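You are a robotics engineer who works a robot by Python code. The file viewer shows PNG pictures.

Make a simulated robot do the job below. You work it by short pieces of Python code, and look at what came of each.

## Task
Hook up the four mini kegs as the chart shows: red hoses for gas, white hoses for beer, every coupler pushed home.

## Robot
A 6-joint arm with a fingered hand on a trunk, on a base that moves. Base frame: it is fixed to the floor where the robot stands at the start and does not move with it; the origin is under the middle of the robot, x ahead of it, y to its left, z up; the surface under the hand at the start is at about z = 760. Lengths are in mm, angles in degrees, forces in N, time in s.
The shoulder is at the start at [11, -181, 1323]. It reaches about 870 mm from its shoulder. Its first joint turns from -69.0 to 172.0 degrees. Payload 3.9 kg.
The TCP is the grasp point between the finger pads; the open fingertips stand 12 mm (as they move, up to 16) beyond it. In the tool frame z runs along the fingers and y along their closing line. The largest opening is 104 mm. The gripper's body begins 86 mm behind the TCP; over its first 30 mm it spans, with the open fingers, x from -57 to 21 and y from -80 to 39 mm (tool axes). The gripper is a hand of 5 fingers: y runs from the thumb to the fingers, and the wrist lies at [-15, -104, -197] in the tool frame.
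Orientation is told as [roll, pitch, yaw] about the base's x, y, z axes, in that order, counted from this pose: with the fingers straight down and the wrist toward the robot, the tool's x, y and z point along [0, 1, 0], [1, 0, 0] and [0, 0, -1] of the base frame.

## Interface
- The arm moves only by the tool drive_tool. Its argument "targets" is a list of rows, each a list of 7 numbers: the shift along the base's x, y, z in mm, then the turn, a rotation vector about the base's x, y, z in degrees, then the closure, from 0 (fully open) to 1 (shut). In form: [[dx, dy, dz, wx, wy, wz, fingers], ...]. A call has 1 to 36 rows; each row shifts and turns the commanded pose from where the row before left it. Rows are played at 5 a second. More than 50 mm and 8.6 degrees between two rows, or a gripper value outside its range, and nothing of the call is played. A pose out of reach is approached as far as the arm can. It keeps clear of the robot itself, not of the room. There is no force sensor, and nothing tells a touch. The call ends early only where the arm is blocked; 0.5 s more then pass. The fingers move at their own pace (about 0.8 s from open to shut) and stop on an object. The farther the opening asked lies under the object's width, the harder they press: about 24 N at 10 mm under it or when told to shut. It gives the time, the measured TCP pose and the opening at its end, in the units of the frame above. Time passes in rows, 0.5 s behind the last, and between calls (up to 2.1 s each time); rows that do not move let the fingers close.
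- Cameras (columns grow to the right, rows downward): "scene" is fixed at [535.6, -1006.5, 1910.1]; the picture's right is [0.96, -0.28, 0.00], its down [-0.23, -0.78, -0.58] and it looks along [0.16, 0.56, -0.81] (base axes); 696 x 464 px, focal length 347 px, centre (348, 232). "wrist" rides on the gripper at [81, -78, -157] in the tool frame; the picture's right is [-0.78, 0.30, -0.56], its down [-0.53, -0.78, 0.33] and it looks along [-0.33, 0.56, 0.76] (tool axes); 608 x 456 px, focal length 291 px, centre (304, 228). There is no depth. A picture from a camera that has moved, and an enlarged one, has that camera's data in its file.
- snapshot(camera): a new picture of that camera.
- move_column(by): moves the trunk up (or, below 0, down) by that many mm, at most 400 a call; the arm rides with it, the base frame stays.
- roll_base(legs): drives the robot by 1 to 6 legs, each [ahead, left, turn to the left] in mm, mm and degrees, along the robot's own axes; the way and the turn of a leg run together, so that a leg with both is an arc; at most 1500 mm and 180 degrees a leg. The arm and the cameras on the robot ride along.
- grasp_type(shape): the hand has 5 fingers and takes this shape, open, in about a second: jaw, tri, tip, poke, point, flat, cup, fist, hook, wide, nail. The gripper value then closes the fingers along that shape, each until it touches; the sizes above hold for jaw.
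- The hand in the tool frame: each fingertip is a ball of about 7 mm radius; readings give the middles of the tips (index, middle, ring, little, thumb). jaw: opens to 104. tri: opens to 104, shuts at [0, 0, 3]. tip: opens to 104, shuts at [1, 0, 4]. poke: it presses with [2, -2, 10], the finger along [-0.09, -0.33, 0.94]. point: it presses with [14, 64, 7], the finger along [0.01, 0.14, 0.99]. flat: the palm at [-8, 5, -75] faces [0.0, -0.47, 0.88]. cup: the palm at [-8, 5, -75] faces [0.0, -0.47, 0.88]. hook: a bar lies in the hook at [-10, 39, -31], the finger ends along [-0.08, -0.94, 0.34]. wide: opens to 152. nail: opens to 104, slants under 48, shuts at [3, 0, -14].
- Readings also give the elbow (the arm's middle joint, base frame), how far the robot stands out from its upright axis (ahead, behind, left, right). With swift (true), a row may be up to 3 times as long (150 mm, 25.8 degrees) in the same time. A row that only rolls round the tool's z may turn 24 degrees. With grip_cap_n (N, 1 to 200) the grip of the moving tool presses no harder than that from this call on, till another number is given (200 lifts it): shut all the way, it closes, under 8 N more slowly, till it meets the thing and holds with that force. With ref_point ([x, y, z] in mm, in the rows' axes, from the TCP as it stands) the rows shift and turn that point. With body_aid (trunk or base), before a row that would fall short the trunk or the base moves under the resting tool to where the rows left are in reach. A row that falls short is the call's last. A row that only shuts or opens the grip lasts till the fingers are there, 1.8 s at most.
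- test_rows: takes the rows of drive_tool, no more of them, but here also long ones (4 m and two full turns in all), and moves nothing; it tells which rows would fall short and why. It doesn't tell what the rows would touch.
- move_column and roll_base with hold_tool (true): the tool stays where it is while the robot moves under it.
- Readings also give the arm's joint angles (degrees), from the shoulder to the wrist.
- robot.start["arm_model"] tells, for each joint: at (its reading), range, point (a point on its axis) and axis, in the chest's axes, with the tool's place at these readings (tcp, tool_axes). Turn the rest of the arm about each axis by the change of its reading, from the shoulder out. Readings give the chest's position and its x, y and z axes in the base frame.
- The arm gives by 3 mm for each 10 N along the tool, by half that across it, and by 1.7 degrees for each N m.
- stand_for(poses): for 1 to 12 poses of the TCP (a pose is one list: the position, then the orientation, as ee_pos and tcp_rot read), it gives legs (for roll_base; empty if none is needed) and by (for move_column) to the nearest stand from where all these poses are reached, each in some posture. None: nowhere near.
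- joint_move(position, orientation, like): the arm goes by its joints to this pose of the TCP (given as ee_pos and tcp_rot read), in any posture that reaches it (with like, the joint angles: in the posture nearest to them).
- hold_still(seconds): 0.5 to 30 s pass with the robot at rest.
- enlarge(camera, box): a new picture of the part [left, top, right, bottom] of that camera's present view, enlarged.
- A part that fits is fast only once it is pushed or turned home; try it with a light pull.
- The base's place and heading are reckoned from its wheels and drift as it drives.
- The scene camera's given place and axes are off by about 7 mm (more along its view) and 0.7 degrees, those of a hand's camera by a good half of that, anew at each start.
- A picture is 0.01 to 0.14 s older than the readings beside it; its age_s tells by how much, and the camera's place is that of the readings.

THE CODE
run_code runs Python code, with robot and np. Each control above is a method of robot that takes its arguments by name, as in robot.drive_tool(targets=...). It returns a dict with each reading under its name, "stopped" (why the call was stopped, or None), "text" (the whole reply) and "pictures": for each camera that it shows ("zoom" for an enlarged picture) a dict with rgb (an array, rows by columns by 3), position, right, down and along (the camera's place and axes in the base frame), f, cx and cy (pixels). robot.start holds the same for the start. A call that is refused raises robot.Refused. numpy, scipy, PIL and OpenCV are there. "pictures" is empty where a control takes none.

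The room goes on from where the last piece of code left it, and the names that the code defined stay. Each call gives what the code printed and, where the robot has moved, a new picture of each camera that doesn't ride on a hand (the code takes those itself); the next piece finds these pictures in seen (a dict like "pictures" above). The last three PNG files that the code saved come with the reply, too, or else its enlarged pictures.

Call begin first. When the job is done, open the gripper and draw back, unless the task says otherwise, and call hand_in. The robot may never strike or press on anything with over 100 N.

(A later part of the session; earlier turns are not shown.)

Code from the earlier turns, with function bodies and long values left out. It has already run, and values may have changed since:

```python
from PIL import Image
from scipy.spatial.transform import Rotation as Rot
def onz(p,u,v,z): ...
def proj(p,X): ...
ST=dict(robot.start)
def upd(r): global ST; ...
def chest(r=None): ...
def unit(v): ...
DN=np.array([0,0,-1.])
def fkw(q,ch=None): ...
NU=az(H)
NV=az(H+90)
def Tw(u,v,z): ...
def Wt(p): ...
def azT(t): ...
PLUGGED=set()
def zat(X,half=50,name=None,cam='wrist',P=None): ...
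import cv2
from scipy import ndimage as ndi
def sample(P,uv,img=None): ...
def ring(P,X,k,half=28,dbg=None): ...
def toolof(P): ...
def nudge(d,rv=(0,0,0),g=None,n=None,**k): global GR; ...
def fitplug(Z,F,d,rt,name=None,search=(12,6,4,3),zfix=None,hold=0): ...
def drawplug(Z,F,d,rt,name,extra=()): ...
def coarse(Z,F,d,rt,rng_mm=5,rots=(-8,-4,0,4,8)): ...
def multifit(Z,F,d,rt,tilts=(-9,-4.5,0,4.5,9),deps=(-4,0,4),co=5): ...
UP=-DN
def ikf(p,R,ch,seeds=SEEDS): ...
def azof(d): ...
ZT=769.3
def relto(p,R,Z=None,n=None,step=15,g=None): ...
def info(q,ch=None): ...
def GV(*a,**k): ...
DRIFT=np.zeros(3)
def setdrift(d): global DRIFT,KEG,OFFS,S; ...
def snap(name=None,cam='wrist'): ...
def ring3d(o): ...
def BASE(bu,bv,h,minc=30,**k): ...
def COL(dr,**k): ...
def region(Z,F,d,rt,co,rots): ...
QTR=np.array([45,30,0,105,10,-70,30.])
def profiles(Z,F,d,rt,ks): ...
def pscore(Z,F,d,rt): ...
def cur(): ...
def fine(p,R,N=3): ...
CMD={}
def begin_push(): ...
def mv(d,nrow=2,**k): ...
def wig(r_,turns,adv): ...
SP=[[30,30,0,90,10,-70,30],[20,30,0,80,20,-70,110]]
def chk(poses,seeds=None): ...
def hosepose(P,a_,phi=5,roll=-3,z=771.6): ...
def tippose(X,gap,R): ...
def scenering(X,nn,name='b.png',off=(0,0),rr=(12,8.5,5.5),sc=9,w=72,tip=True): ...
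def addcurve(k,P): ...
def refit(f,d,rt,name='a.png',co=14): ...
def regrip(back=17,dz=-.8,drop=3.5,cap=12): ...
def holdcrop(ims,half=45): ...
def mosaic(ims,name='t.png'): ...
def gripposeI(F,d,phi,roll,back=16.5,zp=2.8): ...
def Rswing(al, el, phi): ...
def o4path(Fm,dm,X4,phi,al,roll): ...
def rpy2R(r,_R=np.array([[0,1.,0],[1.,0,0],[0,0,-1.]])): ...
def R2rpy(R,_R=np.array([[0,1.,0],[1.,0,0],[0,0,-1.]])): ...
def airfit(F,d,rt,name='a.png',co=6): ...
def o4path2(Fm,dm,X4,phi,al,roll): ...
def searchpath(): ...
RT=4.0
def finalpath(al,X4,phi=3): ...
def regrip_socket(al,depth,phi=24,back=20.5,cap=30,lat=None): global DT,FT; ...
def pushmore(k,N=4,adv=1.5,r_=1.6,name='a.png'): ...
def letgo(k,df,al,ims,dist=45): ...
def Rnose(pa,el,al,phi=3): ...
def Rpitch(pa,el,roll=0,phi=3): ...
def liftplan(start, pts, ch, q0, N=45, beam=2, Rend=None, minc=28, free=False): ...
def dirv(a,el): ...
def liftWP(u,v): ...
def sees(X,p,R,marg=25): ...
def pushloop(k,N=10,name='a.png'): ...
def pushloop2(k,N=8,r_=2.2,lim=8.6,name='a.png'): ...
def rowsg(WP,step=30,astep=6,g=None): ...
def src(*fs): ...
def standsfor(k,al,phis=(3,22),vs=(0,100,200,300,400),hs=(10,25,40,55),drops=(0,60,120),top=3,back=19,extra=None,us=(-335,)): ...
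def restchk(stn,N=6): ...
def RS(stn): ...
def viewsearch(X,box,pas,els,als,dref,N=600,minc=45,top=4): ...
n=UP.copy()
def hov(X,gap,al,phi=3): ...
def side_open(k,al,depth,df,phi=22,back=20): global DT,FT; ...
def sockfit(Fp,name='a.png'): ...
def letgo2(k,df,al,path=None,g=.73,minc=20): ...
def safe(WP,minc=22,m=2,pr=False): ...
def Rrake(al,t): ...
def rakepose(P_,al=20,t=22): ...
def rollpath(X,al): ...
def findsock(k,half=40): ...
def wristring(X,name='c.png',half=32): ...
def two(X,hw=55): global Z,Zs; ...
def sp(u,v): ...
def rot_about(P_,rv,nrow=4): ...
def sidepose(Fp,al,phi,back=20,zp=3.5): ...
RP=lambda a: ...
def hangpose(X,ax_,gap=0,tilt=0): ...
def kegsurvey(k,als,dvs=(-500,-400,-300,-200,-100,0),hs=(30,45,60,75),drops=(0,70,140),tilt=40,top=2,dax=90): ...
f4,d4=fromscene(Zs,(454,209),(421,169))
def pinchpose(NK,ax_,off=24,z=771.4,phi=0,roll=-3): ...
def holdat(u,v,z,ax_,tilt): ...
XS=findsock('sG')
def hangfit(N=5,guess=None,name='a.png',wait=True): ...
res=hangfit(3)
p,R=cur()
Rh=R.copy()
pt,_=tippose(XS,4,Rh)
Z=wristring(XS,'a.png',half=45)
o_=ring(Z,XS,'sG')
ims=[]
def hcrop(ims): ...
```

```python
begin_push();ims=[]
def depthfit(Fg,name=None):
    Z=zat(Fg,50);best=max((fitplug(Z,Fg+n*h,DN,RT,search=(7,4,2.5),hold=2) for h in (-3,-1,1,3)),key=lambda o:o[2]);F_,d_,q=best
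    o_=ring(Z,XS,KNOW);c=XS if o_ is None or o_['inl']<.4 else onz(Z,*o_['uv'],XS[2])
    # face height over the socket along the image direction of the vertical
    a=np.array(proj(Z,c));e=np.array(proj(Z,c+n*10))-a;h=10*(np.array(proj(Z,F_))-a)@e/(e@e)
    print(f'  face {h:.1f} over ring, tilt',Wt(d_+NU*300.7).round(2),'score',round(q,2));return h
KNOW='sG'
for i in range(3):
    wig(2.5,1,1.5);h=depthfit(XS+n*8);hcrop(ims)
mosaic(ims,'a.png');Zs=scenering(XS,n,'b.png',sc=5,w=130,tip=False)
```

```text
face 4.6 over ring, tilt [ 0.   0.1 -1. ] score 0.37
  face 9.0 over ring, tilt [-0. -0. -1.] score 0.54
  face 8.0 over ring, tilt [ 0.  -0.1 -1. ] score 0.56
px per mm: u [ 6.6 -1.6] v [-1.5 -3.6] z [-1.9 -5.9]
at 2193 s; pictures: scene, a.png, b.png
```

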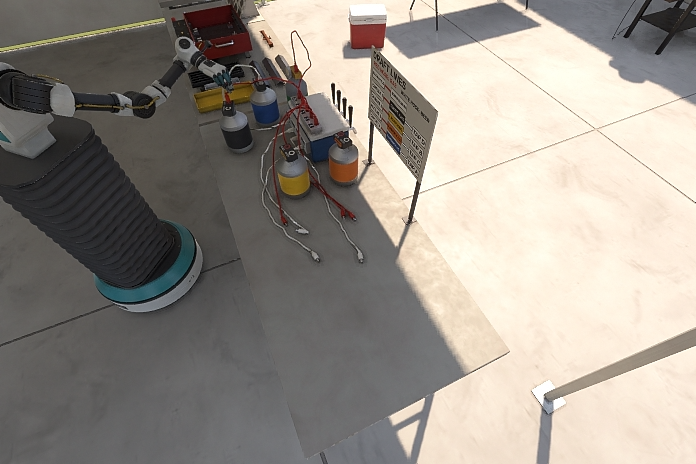

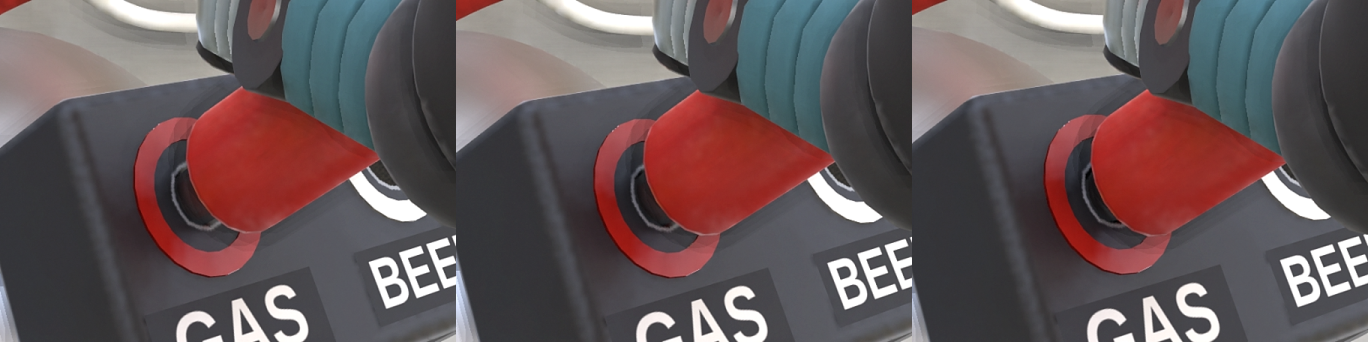

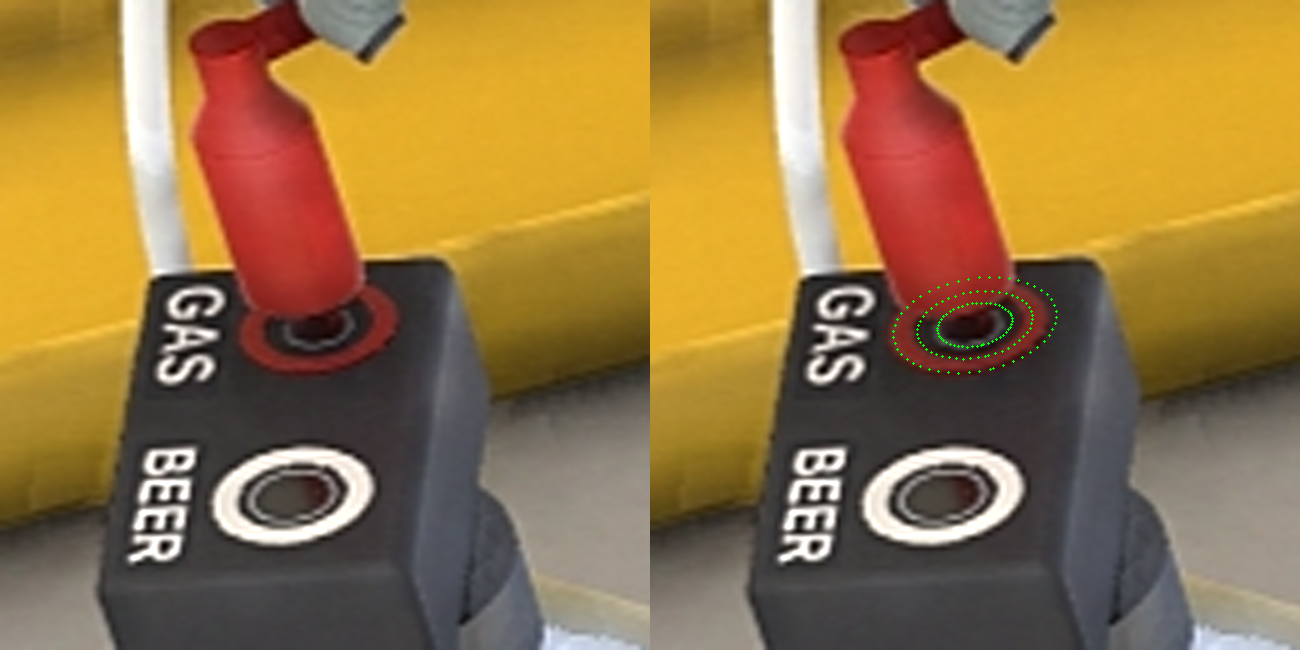

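```python
ims=[]
for i in range(3):
    wig(2.5,1,1.6);hcrop(ims)
mosaic(ims,'a.png');Zs=scenering(XS,n,'b.png',sc=5,w=130,tip=False);print(ST['fingertips'])
```

```text
px per mm: u [ 6.6 -1.6] v [-1.5 -3.6] z [-1.9 -5.9]
[[11.3, 2.2, 4.4], [-9.2, 4.0, 5.1], [-25.4, -3.5, -66.2], [-36.9, -5.0, -70.4], [-1.0, -11.9, 4.0]]
at 2198 s; pictures: scene, a.png, b.png
```

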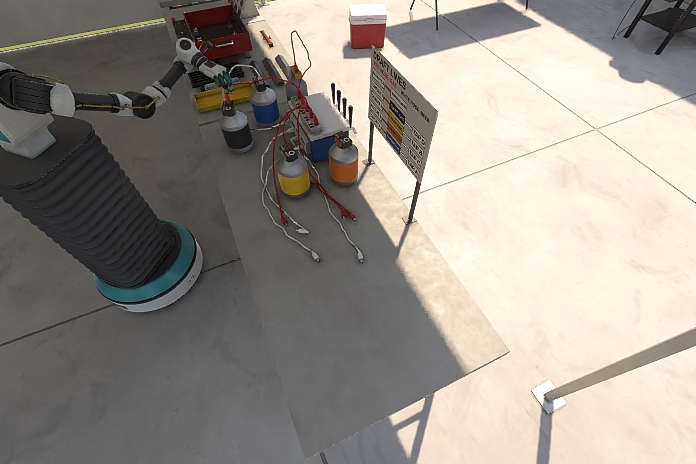

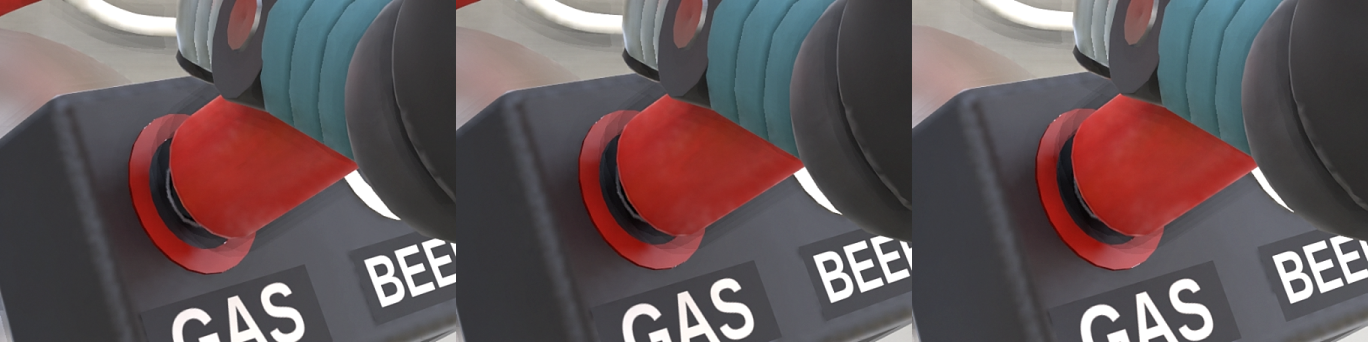

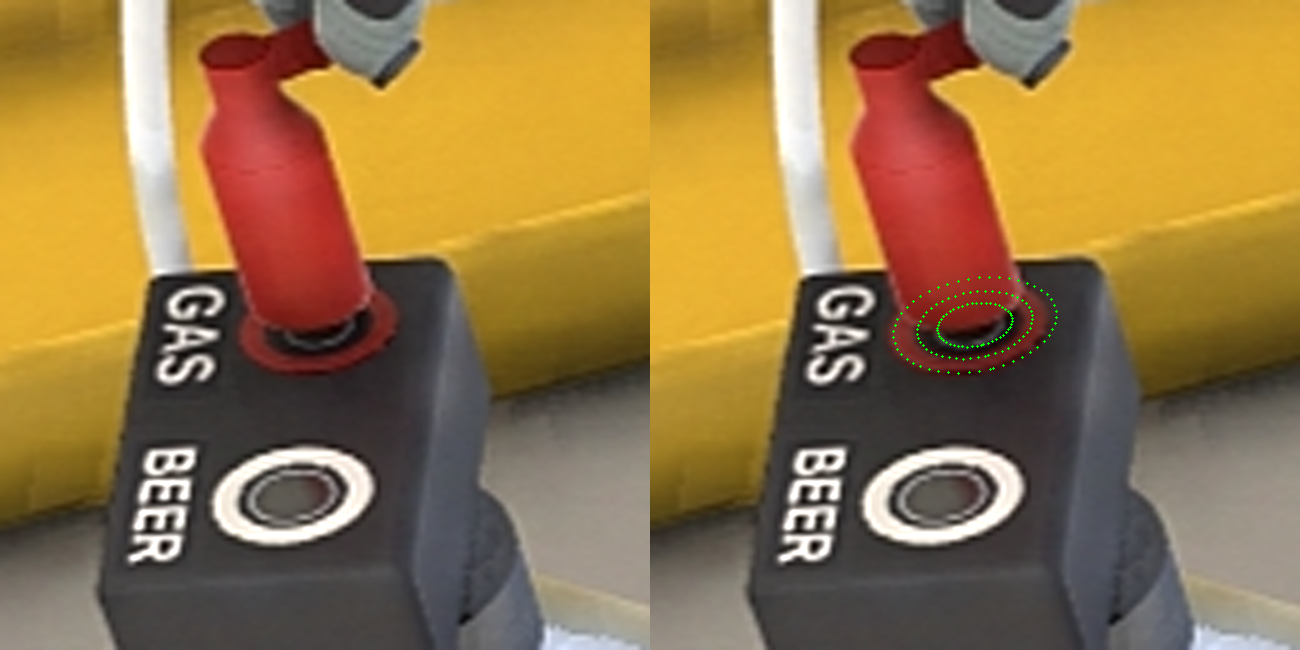

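```python
nudge(n*2,n=2);nudge([0,0,0],g=.76);nudge(n*14,n=3);ims=[];hcrop(ims);nudge(n*30,n=3);hcrop(ims)
GR=0.;r=upd(robot.grasp_type(shape='poke'));print(ST['fingertips']);hcrop(ims);mosaic(ims,'a.png')
Z=zat(XS+n*25,70,'w.png');Zs=scenering(XS+n*15,n,'b.png',sc=4,w=160,tip=False)
```

```text
[[2.6, -0.1, 2.4], [-9.2, -3.3, -40.9], [-25.2, -6.9, -51.5], [-38.5, -9.1, -56.5], [14.5, 3.2, -35.9]]
px per mm: u [ 5.3 -1.4] v [-1.3 -2.9] z [-1.6 -4.9]
at 2205 s; pictures: scene, a.png, w.png, b.png
```

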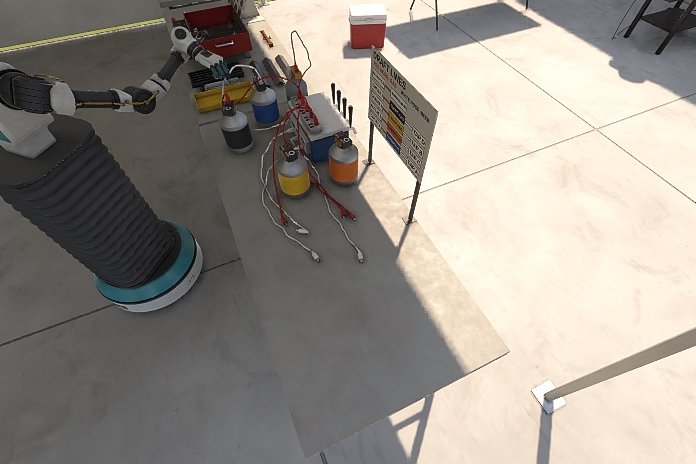

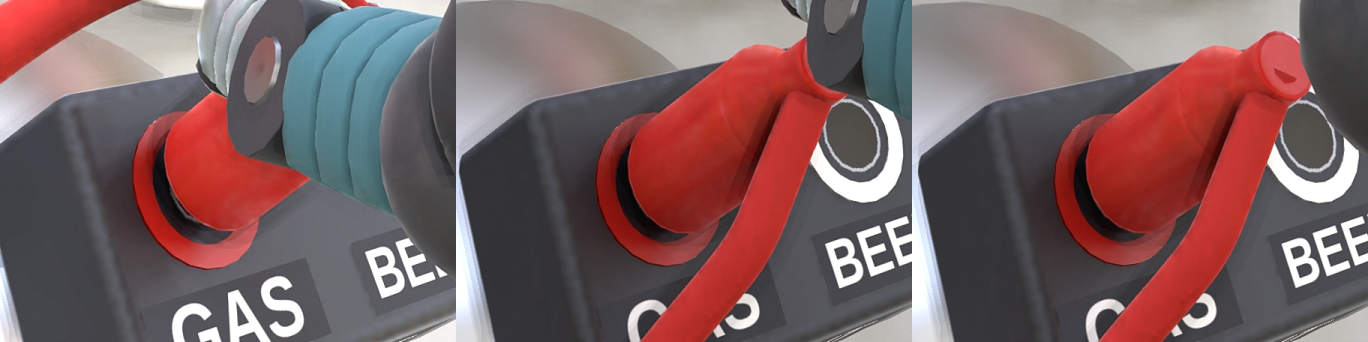

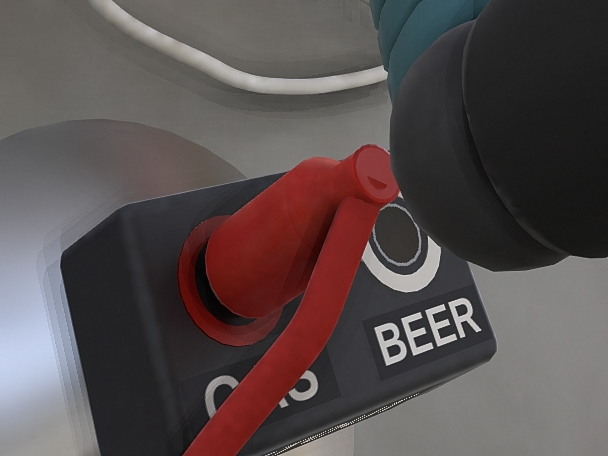

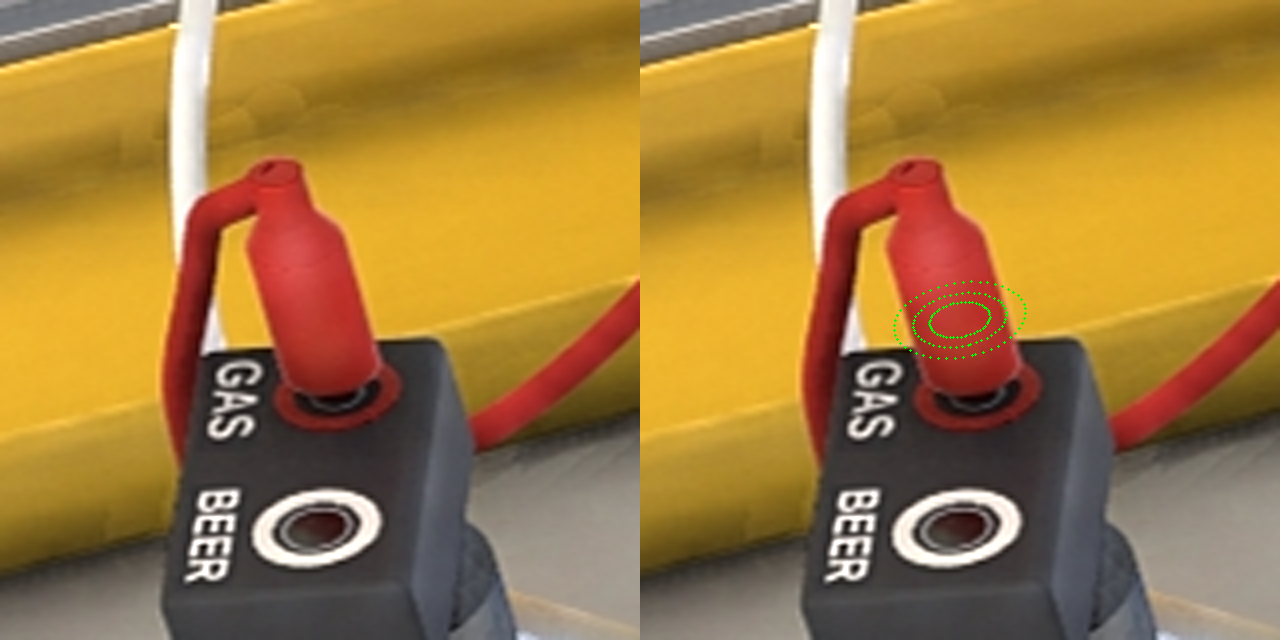

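```python
TOP=onz(Z,376,175,XS[2]+4.5+39);print(Wt(TOP),Wt(XS))
FD=unit([-.09,-.33,.94]);PK=np.array(ST['fingertips'][0])
def pokeR(ax_):
    R0_=Rrake(ax_-90,20);return Rot.align_vectors([DN],[R0_@FD])[0].as_matrix()@R0_
Rk=pokeR(52);TOPc=np.r_[(TOP[:2]+XS[:2])/2,TOP[2]];pk=TOPc+UP*(7+4)-Rk@PK;safe([(pk+UP*15,Rk),(pk,Rk),(pk-UP*10,Rk)])
relto(pk+UP*15,Rk,step=10);relto(pk+UP*2,Rk,step=6);fine(pk,Rk,N=3)
def scrop(X,name='b.png',w=170,sc=4,ims=None):
    Zs=zat(X,58,cam='scene');u,v=proj(Zs,X);im=cv2.getRectSubPix(np.asarray(Zs['rgb']).astype(np.float32),(int(w*.7),w),(float(u),float(v)));im=cv2.resize(im,None,fx=sc,fy=sc,interpolation=cv2.INTER_CUBIC)
    im=np.clip(im*min(2.5,240/np.percentile(im,98)),0,255).astype(np.uint8)
    if ims is None: Image.fromarray(im).save(name)
    else: ims.append(im)
scrop(XS+n*35);Z=zat(XS+n*30,60,'w.png')
```

```text
[ 171.5  440.  1030.1] [169.8 441.4 986.6]
path: arm (178, 'kegs', 15) hand (59, 'kegs', 8) score 14
  fine [ 0.4 -0.5 -0.4] [-0.  -0.2 -0.2]
at 2209 s; pictures: scene, b.png, w.png
```

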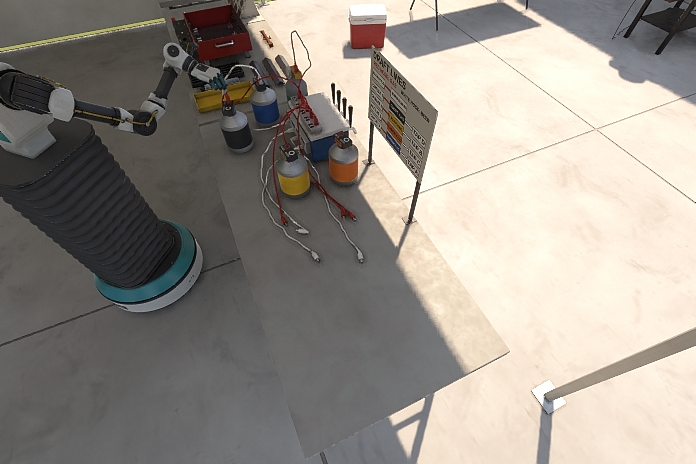

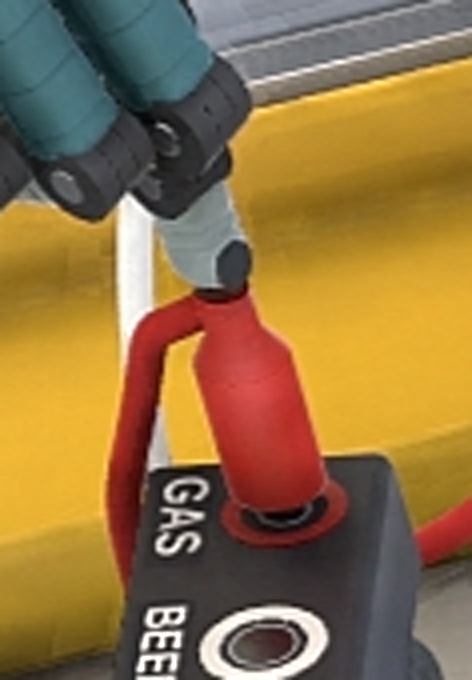

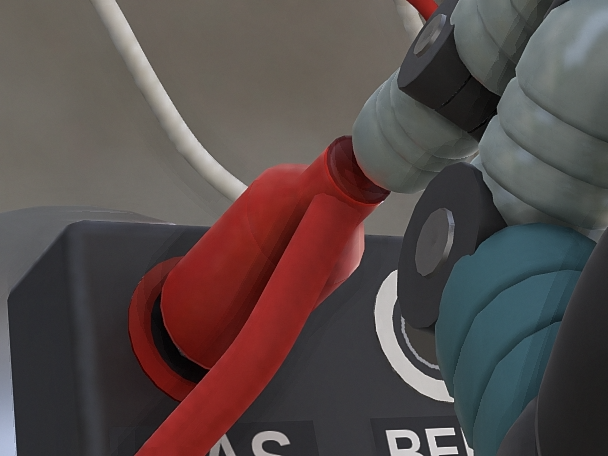

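```python
def prep(tag=''):
    a,b_=toolof(snap());c,d_=cur();p=.3*a+.7*c;ft=np.array(ST['fingertips'][0]);e=p+d_@ft-XS;df=p-CMD['p']
    print(f'  {tag} top {e@n-7:.1f} deficit {df@n:.1f} side',(df-n*(df@n)).round(1),'lat',(e-n*(e@n)).round(1),'tip',ft);return float(e@n-7),float(df@n),df-n*(df@n),e-n*(e@n)
def press(N=6,adv=2.5,lim=11,r_=0):
    ims=[]
    for i in range(N):
        if r_: wig(r_,1,adv)
        else: mv(-n*adv,2)
        h,df,sd,lat=prep();hcrop(ims)
        if df>lim or np.linalg.norm(lat)>5: break
    mosaic(ims[-6:],'a.png');return h,df
begin_push();prep('start');h,df=press(6);scrop(XS+n*35)
```

```text
start top 47.0 deficit 0.1 side [0.8 0.3 0. ] lat [ 1.1 -0.1  0. ] tip [ 2.1 -0.2  3.4]
   top 45.0 deficit 0.7 side [ 0.8 -1.4  0. ] lat [ 1.  -1.8  0. ] tip [ 2.1 -0.2  3.4]
   top 42.7 deficit 1.1 side [ 1.8 -0.2  0. ] lat [ 2.5 -0.5  0. ] tip [2.3 0.1 3.7]
   top 42.0 deficit 3.0 side [ 0.5 -1.7  0. ] lat [ 2.9 -3.3  0. ] tip [2.  2.  4.6]
   top 42.1 deficit 4.7 side [ 1.  -2.3  0. ] lat [ 2.3 -3.5  0. ] tip [1.9 1.2 3.3]
   top 41.8 deficit 6.3 side [ 1.7 -3.4  0. ] lat [-2.5 -0.   0. ] tip [ 3.2 -5.3  0.4]
   top 40.8 deficit 8.6 side [ 1.9 -3.5  0. ] lat [-1.6  0.7  0. ] tip [ 4.1 -5.4  1.4]
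at 2216 s; pictures: scene, a.png, b.png
```

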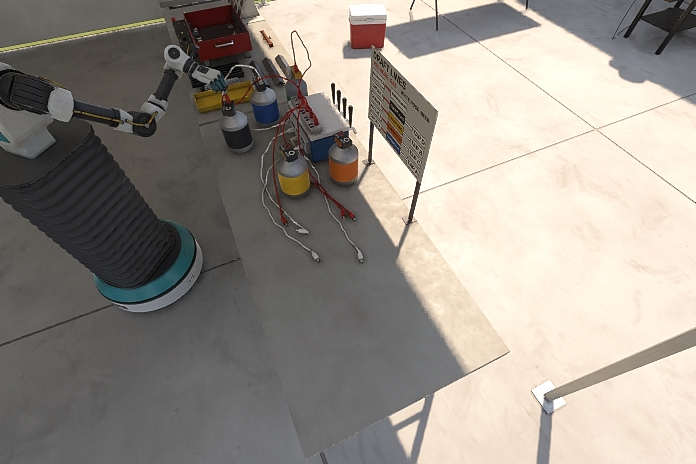

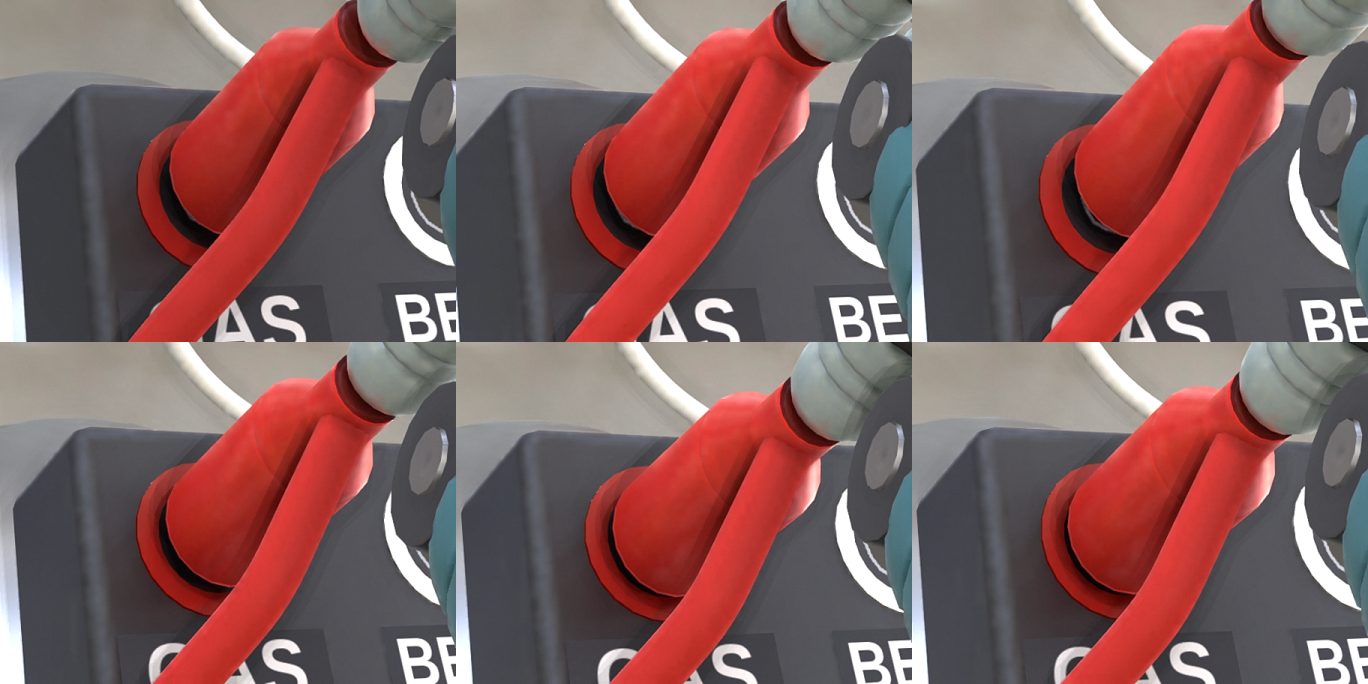

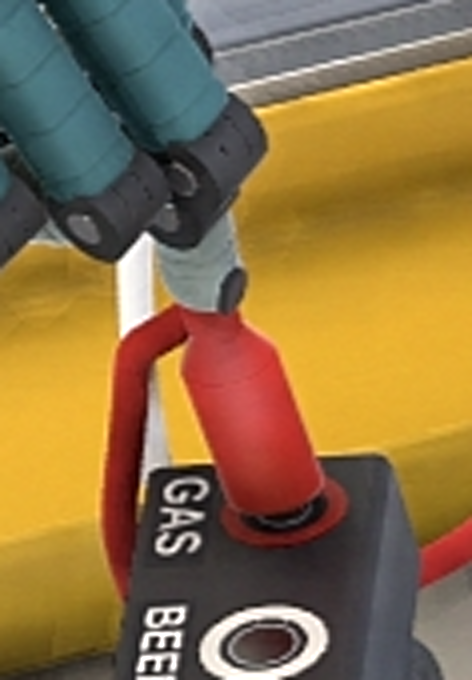

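```python
mv(azT(-38)*2,2);prep('shift');h,df=press(3,adv=0.4,lim=12,r_=2.0);scrop(XS+n*35)
```

```text
shift top 41.2 deficit 9.1 side [ 1.  -1.5  0. ] lat [-1.7  1.2  0. ] tip [ 3.3 -5.9  1.2]
   top 43.1 deficit 9.3 side [ 1.2 -3.4  0. ] lat [-1.2 -0.2  0. ] tip [ 4.  -5.2 -0.7]
   top 39.6 deficit 8.3 side [ 0.2 -3.   0. ] lat [-3.1 -0.5  0. ] tip [ 2.7 -6.3  1. ]
   top 37.7 deficit 5.8 side [ 2.3 -3.5  0. ] lat [-1.1 -0.5  0. ] tip [ 3.2 -6.3  0. ]
at 2222 s; pictures: scene, a.png, b.png
```

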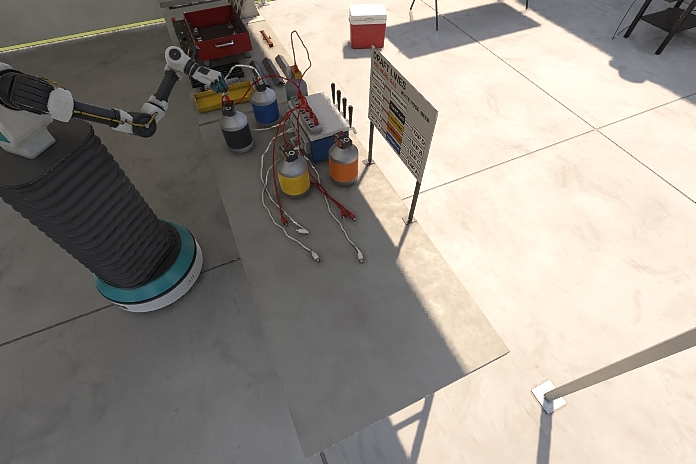

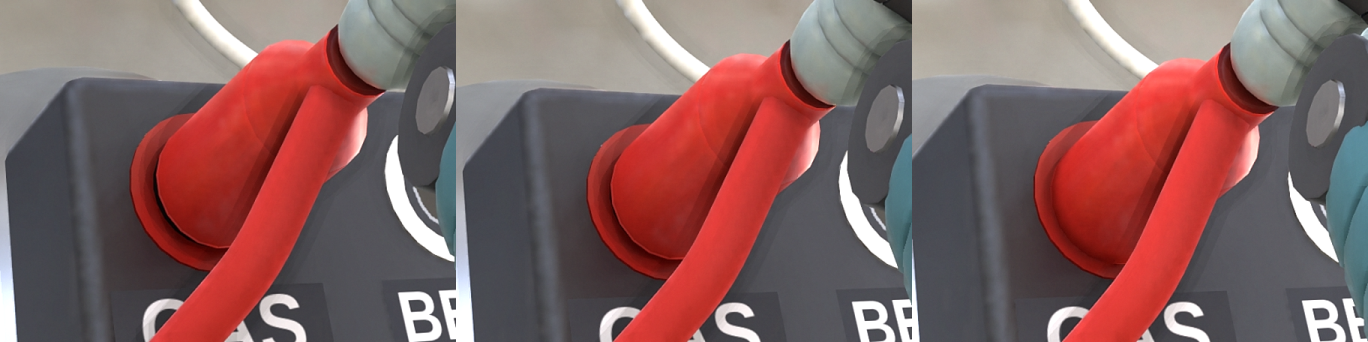

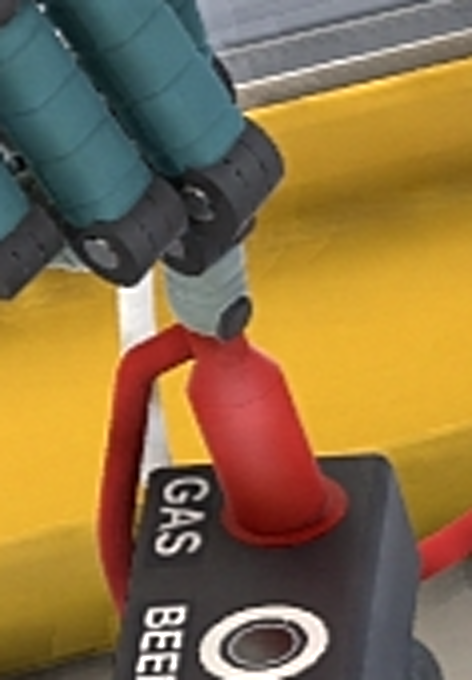

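```python
h,df=press(2,adv=2.0,lim=10.5,r_=1.5);ims=[];scrop(XS+n*25,ims=ims)
mv(n*(df+1),3);nudge(n*25,n=3);scrop(XS+n*25,ims=ims);mosaic(ims,'b.png');PLUGGED.add('sG');Zs=zat(Tw(300,350,950),90,'s.png',cam='scene')
```

```text
top 39.0 deficit 8.7 side [ 1.4 -2.8  0. ] lat [-0.6  0.4  0. ] tip [ 4.2 -5.1  0.1]
   top 37.3 deficit 9.9 side [ 1.7 -2.2  0. ] lat [-0.5 -0.9  0. ] tip [ 2.3 -4.6  1. ]
at 2227 s; pictures: scene, a.png, b.png, s.png
```

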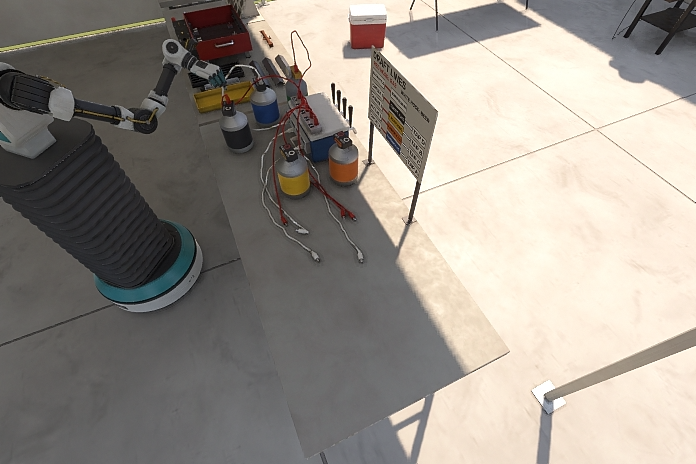

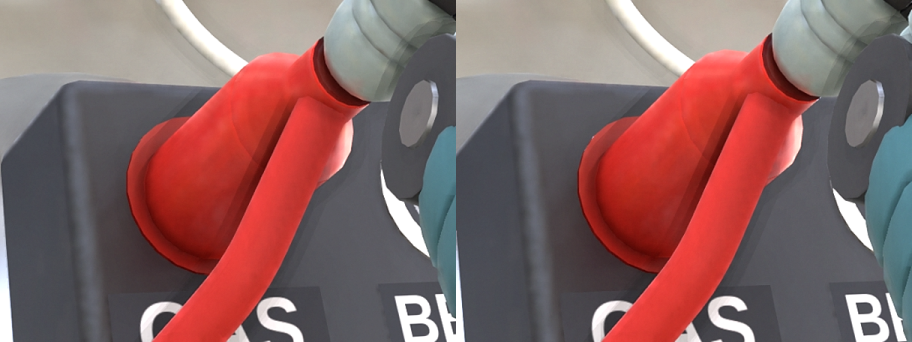

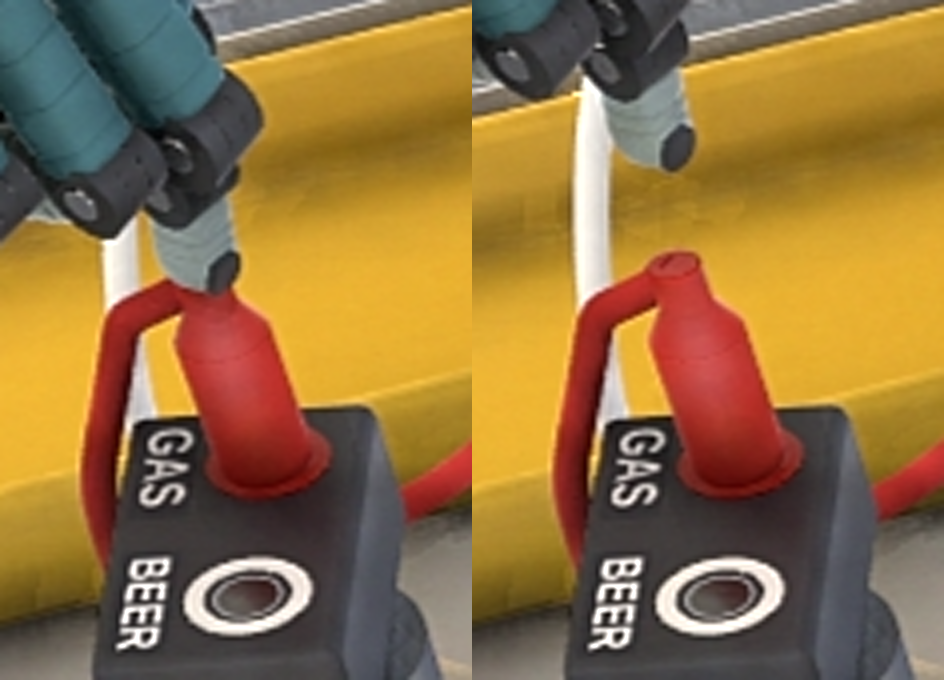

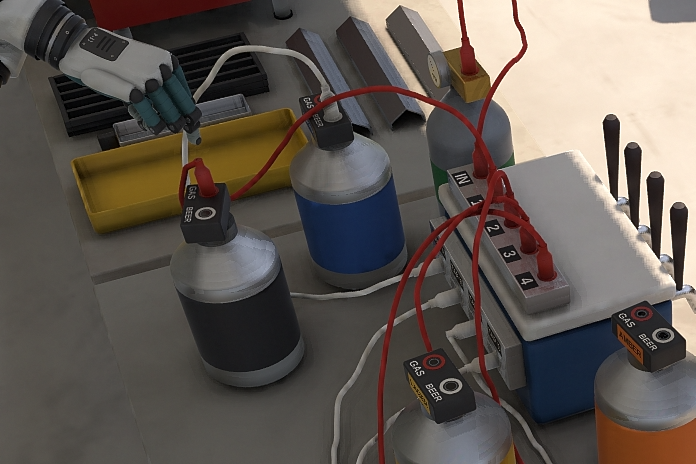

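```python
addcurve('r5',[(486,352,990),(470,385,1060),(410,450,1075),(340,490,1030),(250,505,950),(170,495,950),(165,455,1020)])
nudge(n*70,n=3);GR=0.;r=upd(robot.grasp_type(shape='tri'));nudge([0,0,0],g=.76,n=2)
COL(0);GV(*fkw(QTR),q1=QTR);BASE(-450,-300,57);BASE(-325,-300,57);COL(170);setdrift(NU*28+NV*30)
Zs=zat(Tw(480,-200,770),58,'s.png',cam='scene')
f4=f4+NU*20;pv,Rv=pinchpose(f4-d4*38,azof(-d4));pv=pv+UP*65+d4*70;q1=ikf(pv,Rv,chest(),SP);print(info(q1));GV(pv,Rv,q1=q1,minc=15)
f1,d1,Z=refit(f4,d4,4.0,'a.png',co=16);W=zat(f1-d1*30,110,'w.png')
```

```text
stand (-555, 371, 49.2, 0.0) None
t 2235.2 pos [376.2, 628.8, 1337.7] rot [18.7, -42.3, 27.1] gap 26.3 q [45.8, 28.9, 0.0, 105.2, 9.4, -71.1, 29.5] base [-304.5, 331.4, 57.4] stop None
stand (-455, -301, 57.6, 0.0) None
stand (-320, -299, 57.8, 0.0) None
stand (-320, -299, 57.8, 170.0) None
q[26, 53, 0, 74, 25, -68, 39] T[506, -239, 836] det -0.67 d[-32, -4, -94] z[5, 1, -100] cl(96, 'table', 8)
t 2249.1 pos [833.2, -120.8, 833.0] rot [0.2, -2.9, 16.2] gap 26.3 q [26.0, 52.8, 0.0, 74.7, 24.7, -68.3, 40.0] base [23.1, -298.4, 65.9] stop None
  {'position': array([736.6, -64.8, 984.3]), 'right': array([ 0.5, -0.7,  0.6]), 'down': array([-0.6, -0.7, -0.4]), 'along': array([ 0.7, -0.2, -0.7]), 'f': 1264.5, 'cx': 590.6, 'cy': -78.2, 'age_s': 0.121, 'rgb': array([[[94, 93, 90],
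        [95, 94, 91],
        [95, 95, 92],
        ...,
        [30, 31, 32],
        [31, 31, 33],
        [33, 32, 34]],

       [[94, 93, 89],
        [96, 94, 92],
        [95, 93, 91],
        ...,
        [31, 31, 32],
        [31, 31, 32],
        [31, 31, 33]],

       [[94, 92, 90],
        [95, 93, 92],
        [94, 92, 91],
        ...,
        [30, 30, 32],
        [29, 29, 30],
        [31, 31, 32]],

       ...,

       [[84, 82, 80],
        [86, 83, 82],
        [84, 82, 81],
        ...,
        [33, 49, 49],
        [33, 49, 49],
        [33, 50, 50]],

       [[85, 83, 82],
        [86, 84, 83],
        [85, 84, 82],
        ...,
        [32, 49, 48],
        [34, 50, 50],
        [30, 47, 47]],

       [[82, 81, 79],
        [85, 84, 82],
        [85, 84, 81],
        ...,
        [33, 50, 50],
        [34, 50, 50],
        [31, 48, 49]]], shape=(456, 608, 3), dtype=uint8)} top -162.6 deficit -200.8 side [ 430.3 -621.1    0. ] lat [ 448.  -610.1    0. ] tip [ 8.5 20.7  3.5]
Traceback (most recent call last):
  File "code350", line 6, in refit
    F2,d2,q=fitplug(Z,F1,d1,rt,search=(5,3,2.5),zfix=ZT)
            ~~~~~~~^^^^^^^^^^^^^^^^^^^^^^^^^^^^^^^^^^^^^
  File "code32", line 27, in fitplug
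    ks=np.arange(-sr-1,sr+1.01,.5);uv,nr,g=profiles(Z,*pose(x),rt,ks)
                                           ~~~~~~~~^^^^^^^^^^^^^^^^^^
  File "code103", line 18, in profiles
    pr=np.mean([sample(Z,uv[:,None]+ks[None,:,None]*nr[:,None]+t[:,None]*j,prep(Z)) for j in (-2,0,2)],0)
                ~~~~~~^^^^^^^^^^^^^^^^^^^^^^^^^^^^^^^^^^^^^^^^^^^^^^^^^^^^^^^^^^^^^
  File "code20", line 10, in sample
    return cv2.remap(img,(uv[...,0]-.5).astype(np.float32),(uv[...,1]-.5).astype(np.float32),cv2.INTER_LINEAR,borderMode=cv2.BORDER_REPLICATE)
           ~~~~~~~~~^^^^^^^^^^^^^^^^^^^^^^^^^^^^^^^^^^^^^^^^^^^^^^^^^^^^^^^^^^^^^^^^^^^^^^^^^^^^^^^^^^^^^^^^^^^^^^^^^^^^^^^^^^^^^^^^^^^^^^^^^^
cv2.error: OpenCV(4.12.0) :-1: error: (-5:Bad argument) in function 'remap'
> Overload resolution failed:
>  - src is not a numerical tuple
>  - Expected Ptr<cv::UMat> for argument 'src'
at 2249 s; pictures: scene, s.png
```

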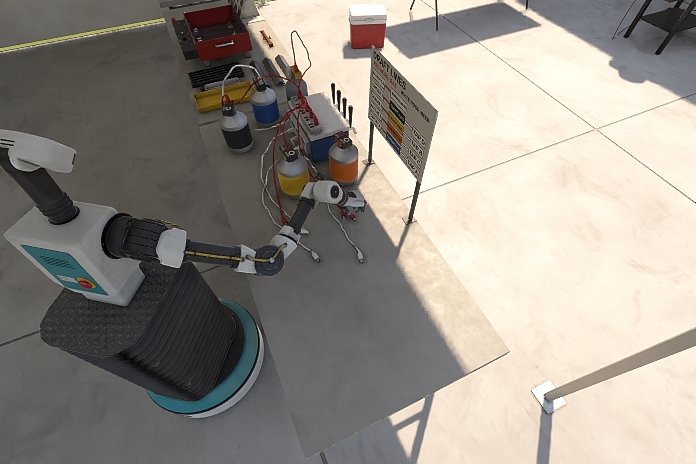

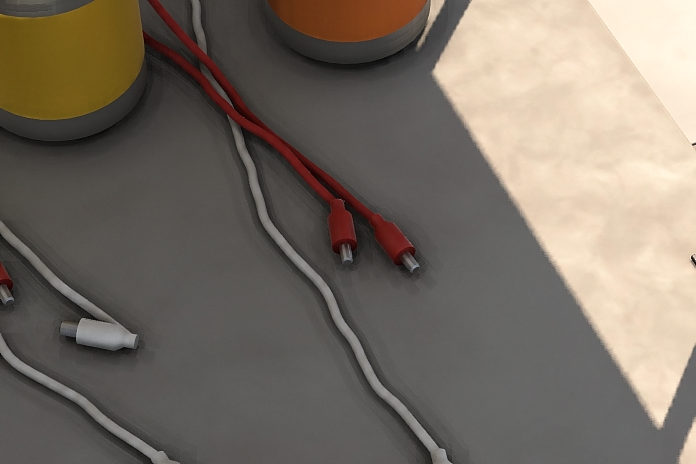

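```python
pokerep=prep
import linecache,gc,types
hits=[]
for k_,v_ in list(linecache.cache.items()):
    try:
        L_=v_[2]
        for i,l in enumerate(L_):
            if l.startswith('def prep') or l.startswith('prep='): hits.append((k_,''.join(L_[i:i+9])))
    except Exception: pass
for h_ in hits: print(h_[0]);print(h_[1]);print('--')
print([ (o.__code__.co_filename) for o in gc.get_objects() if isinstance(o,types.FunctionType) and o.__name__=='prep'])
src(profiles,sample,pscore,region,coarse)
```

```text
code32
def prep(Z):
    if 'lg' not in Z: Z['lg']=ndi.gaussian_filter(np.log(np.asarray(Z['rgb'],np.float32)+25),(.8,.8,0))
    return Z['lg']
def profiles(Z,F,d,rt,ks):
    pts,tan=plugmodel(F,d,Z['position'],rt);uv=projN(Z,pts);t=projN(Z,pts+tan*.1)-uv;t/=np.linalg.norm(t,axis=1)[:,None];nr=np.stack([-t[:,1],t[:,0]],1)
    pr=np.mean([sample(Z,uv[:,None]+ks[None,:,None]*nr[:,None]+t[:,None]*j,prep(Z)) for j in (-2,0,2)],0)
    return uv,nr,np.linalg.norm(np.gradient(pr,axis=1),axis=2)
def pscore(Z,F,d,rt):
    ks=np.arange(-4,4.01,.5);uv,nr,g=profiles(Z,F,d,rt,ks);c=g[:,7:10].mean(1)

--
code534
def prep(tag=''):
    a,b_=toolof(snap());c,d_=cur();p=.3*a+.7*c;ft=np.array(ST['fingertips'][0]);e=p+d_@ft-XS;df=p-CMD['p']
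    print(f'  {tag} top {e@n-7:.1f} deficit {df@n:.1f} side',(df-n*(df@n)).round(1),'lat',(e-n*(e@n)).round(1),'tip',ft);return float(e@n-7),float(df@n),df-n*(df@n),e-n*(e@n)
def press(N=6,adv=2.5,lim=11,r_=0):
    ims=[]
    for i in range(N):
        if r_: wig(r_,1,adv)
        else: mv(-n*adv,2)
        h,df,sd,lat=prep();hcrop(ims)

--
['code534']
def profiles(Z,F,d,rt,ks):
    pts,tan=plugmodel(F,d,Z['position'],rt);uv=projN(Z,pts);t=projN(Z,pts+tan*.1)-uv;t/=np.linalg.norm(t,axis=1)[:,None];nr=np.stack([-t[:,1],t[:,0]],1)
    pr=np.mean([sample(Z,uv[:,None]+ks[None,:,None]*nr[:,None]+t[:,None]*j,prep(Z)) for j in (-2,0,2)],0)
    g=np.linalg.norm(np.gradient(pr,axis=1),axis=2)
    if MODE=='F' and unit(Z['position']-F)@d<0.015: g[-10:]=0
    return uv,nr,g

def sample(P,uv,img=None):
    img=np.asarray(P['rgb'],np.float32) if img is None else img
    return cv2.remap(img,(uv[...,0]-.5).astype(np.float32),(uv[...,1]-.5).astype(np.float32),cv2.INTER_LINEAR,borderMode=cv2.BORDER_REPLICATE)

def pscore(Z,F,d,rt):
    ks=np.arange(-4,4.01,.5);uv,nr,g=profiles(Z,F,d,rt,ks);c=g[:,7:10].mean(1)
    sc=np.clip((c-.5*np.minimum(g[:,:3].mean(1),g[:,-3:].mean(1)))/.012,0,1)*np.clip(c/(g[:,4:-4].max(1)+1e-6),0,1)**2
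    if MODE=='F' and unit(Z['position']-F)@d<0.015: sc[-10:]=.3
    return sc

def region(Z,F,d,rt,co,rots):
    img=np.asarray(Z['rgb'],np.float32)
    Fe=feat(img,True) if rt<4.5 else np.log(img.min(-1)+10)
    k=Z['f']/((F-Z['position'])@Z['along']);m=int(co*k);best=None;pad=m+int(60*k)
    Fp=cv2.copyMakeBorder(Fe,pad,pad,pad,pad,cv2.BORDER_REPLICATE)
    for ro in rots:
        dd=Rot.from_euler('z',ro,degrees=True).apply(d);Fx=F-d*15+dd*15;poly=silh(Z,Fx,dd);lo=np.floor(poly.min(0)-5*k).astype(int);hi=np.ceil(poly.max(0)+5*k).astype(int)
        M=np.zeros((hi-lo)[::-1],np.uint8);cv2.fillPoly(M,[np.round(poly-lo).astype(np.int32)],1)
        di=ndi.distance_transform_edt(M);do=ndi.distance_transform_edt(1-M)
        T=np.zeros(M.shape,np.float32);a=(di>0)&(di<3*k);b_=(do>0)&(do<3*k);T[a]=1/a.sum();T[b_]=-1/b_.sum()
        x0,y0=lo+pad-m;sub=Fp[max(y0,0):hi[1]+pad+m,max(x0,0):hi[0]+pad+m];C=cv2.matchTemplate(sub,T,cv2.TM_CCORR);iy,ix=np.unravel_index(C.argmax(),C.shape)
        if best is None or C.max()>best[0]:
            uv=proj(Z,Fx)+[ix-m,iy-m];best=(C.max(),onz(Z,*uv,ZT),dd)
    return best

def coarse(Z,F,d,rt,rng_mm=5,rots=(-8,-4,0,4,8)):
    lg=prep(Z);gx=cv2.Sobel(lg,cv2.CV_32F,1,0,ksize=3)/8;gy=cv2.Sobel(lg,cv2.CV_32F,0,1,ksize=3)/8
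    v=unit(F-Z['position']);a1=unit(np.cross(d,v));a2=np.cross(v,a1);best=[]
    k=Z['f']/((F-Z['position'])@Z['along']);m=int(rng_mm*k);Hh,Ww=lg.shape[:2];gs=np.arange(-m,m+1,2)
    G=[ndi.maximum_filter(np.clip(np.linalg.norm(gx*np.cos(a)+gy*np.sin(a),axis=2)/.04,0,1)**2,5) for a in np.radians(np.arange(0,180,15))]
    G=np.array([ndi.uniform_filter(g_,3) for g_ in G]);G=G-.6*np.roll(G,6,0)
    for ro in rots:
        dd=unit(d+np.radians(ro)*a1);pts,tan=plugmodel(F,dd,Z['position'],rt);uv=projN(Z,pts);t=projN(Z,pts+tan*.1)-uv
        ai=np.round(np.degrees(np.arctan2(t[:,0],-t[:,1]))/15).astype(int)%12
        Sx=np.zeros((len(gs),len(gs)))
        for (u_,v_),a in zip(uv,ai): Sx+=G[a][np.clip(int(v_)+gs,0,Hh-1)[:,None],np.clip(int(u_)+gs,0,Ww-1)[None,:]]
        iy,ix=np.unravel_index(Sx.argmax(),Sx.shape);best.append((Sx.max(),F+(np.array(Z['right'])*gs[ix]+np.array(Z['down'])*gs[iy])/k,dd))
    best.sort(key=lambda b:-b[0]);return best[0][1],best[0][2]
at 2249 s; pictures: none, as the robot has not moved
```

```python
def prep(Z):
    if 'lg' not in Z: Z['lg']=ndi.gaussian_filter(np.log(np.asarray(Z['rgb'],np.float32)+25),(.8,.8,0))
    return Z['lg']
def press(N=6,adv=2.5,lim=11,r_=0):
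    ims=[]
    for i in range(N):
        if r_: wig(r_,1,adv)
        else: mv(-n*adv,2)
        h,df,sd,lat=pokerep();hcrop(ims)
        if df>lim or np.linalg.norm(lat)>5.5: break
    mosaic(ims[-6:],'a.png');return h,df
new=set('src rowsg restchk RS viewsearch hov RO2 side_open sockfit letgo2 safe Rrake rakepose rollpath findsock wristring two sp rot_about sidepose hangpose kegsurvey pinchpose holdat hangfit hcrop depthfit pokeR scrop press standsfor ax hp MT HT SH PK FD TOP NK KNOW C1 C2 C3 LW FP P_ RK M0 N1 T1 F1 H1 X W P1 P2 Q RP Rk off res al pa reg ins o out k R p q1 time'.split())
import dis
def gl(co):
    s={i.argval for i in dis.get_instructions(co) if i.opname=='LOAD_GLOBAL'}
    for c in co.co_consts:
        if isinstance(c,types.CodeType): s|=gl(c)
    return s
for nm,fn in list(globals().items()):
    if isinstance(fn,types.FunctionType) and fn.__code__.co_filename.startswith('code') and int(fn.__code__.co_filename[4:])<430:
        c=gl(fn.__code__)&new
        if c: print(nm,c)
f1,d1,Z=refit(f4,d4,4.0,'a.png',co=16);W=zat(f1-d1*30,110,'w.png')
```

```text
plug [ 514.2 -225.2  769.4] -79.1 score 0.72 tool [10.4  4.2 65.4]
at 2249 s; pictures: a.png, w.png
```

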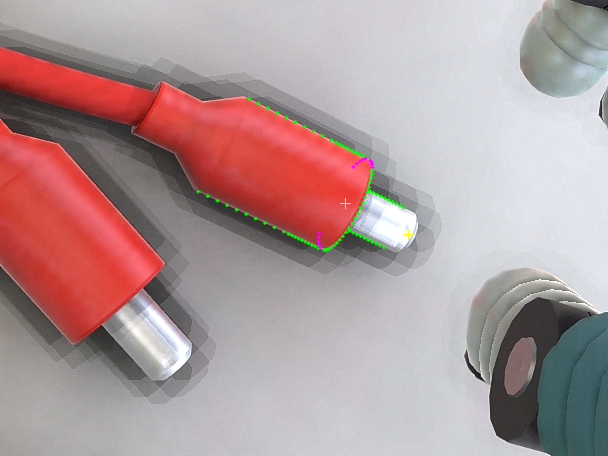

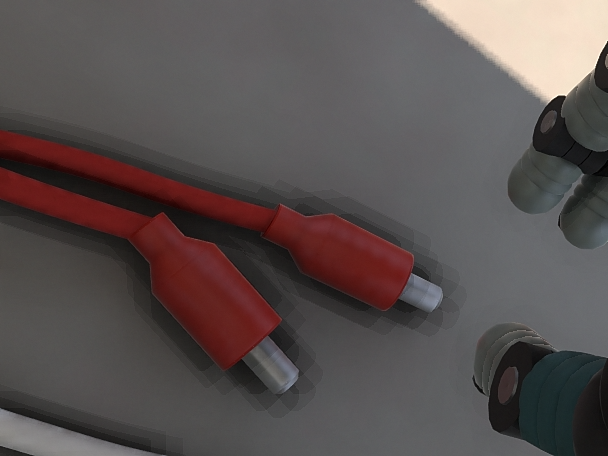

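```python
setdrift(DRIFT+(f1-f4)*[1,1,0]+NU*20-NU*20)
def shiftplug(f,d,delta,Z,yaw=0,g=.77):
    a_=azof(-d);pp,Rp=hosepose(f-d*13,a_,phi=0,roll=-3,z=772.0);chk([(pp,Rp),(pp+delta,Rp)])
    relto(pp+UP*22,Rp,Z,step=20,g=g);relto(pp+UP*6,Rp,step=8);fine(pp,Rp,N=2)
    nudge([0,0,0],g=1.,grip_cap_n=12);print(ST['finger_gap']);nudge(UP*4,n=2);nudge(delta,(0,0,yaw),n=max(3,int(np.linalg.norm(delta)/10),int(abs(yaw)/5)));nudge(-UP*3,n=2);nudge([0,0,0],g=g);nudge(UP*60,n=4)
    Q=Rot.from_euler('z',yaw,degrees=True);return pp*[1,1,0]+delta+Q.apply(d)*13+UP*ZT,Q.apply(d)
f4,d4=shiftplug(f1,d1,NU*36+NV*10,W,yaw=18)
f1,d1,Z=refit(f4,d4,4.0,'a.png',co=12);W=zat(f1-d1*40,110,'w.png')
```

```text
(array([ 32.,  44.,   0.,  61.,  18., -59.,  32.]), 36, (116, 'table', 9), [(32, 'table', 8), (53, 'hr4', 8)])
   (array([ 48.,  40.,   0.,  40.,  14., -51.,  22.]), 15, (115, 'kegl', 15), [(32, 'table', 8), (45, 'hr4', 8)])
  fine [-1.8  1.9 -4.7] [ 0.2  0.2 -0.1]
14.5
plug [ 555.5 -212.7  769.4] -59.8 score 0.57 tool [-14.5  -2.   64.1]
at 2260 s; pictures: scene, a.png, w.png
```

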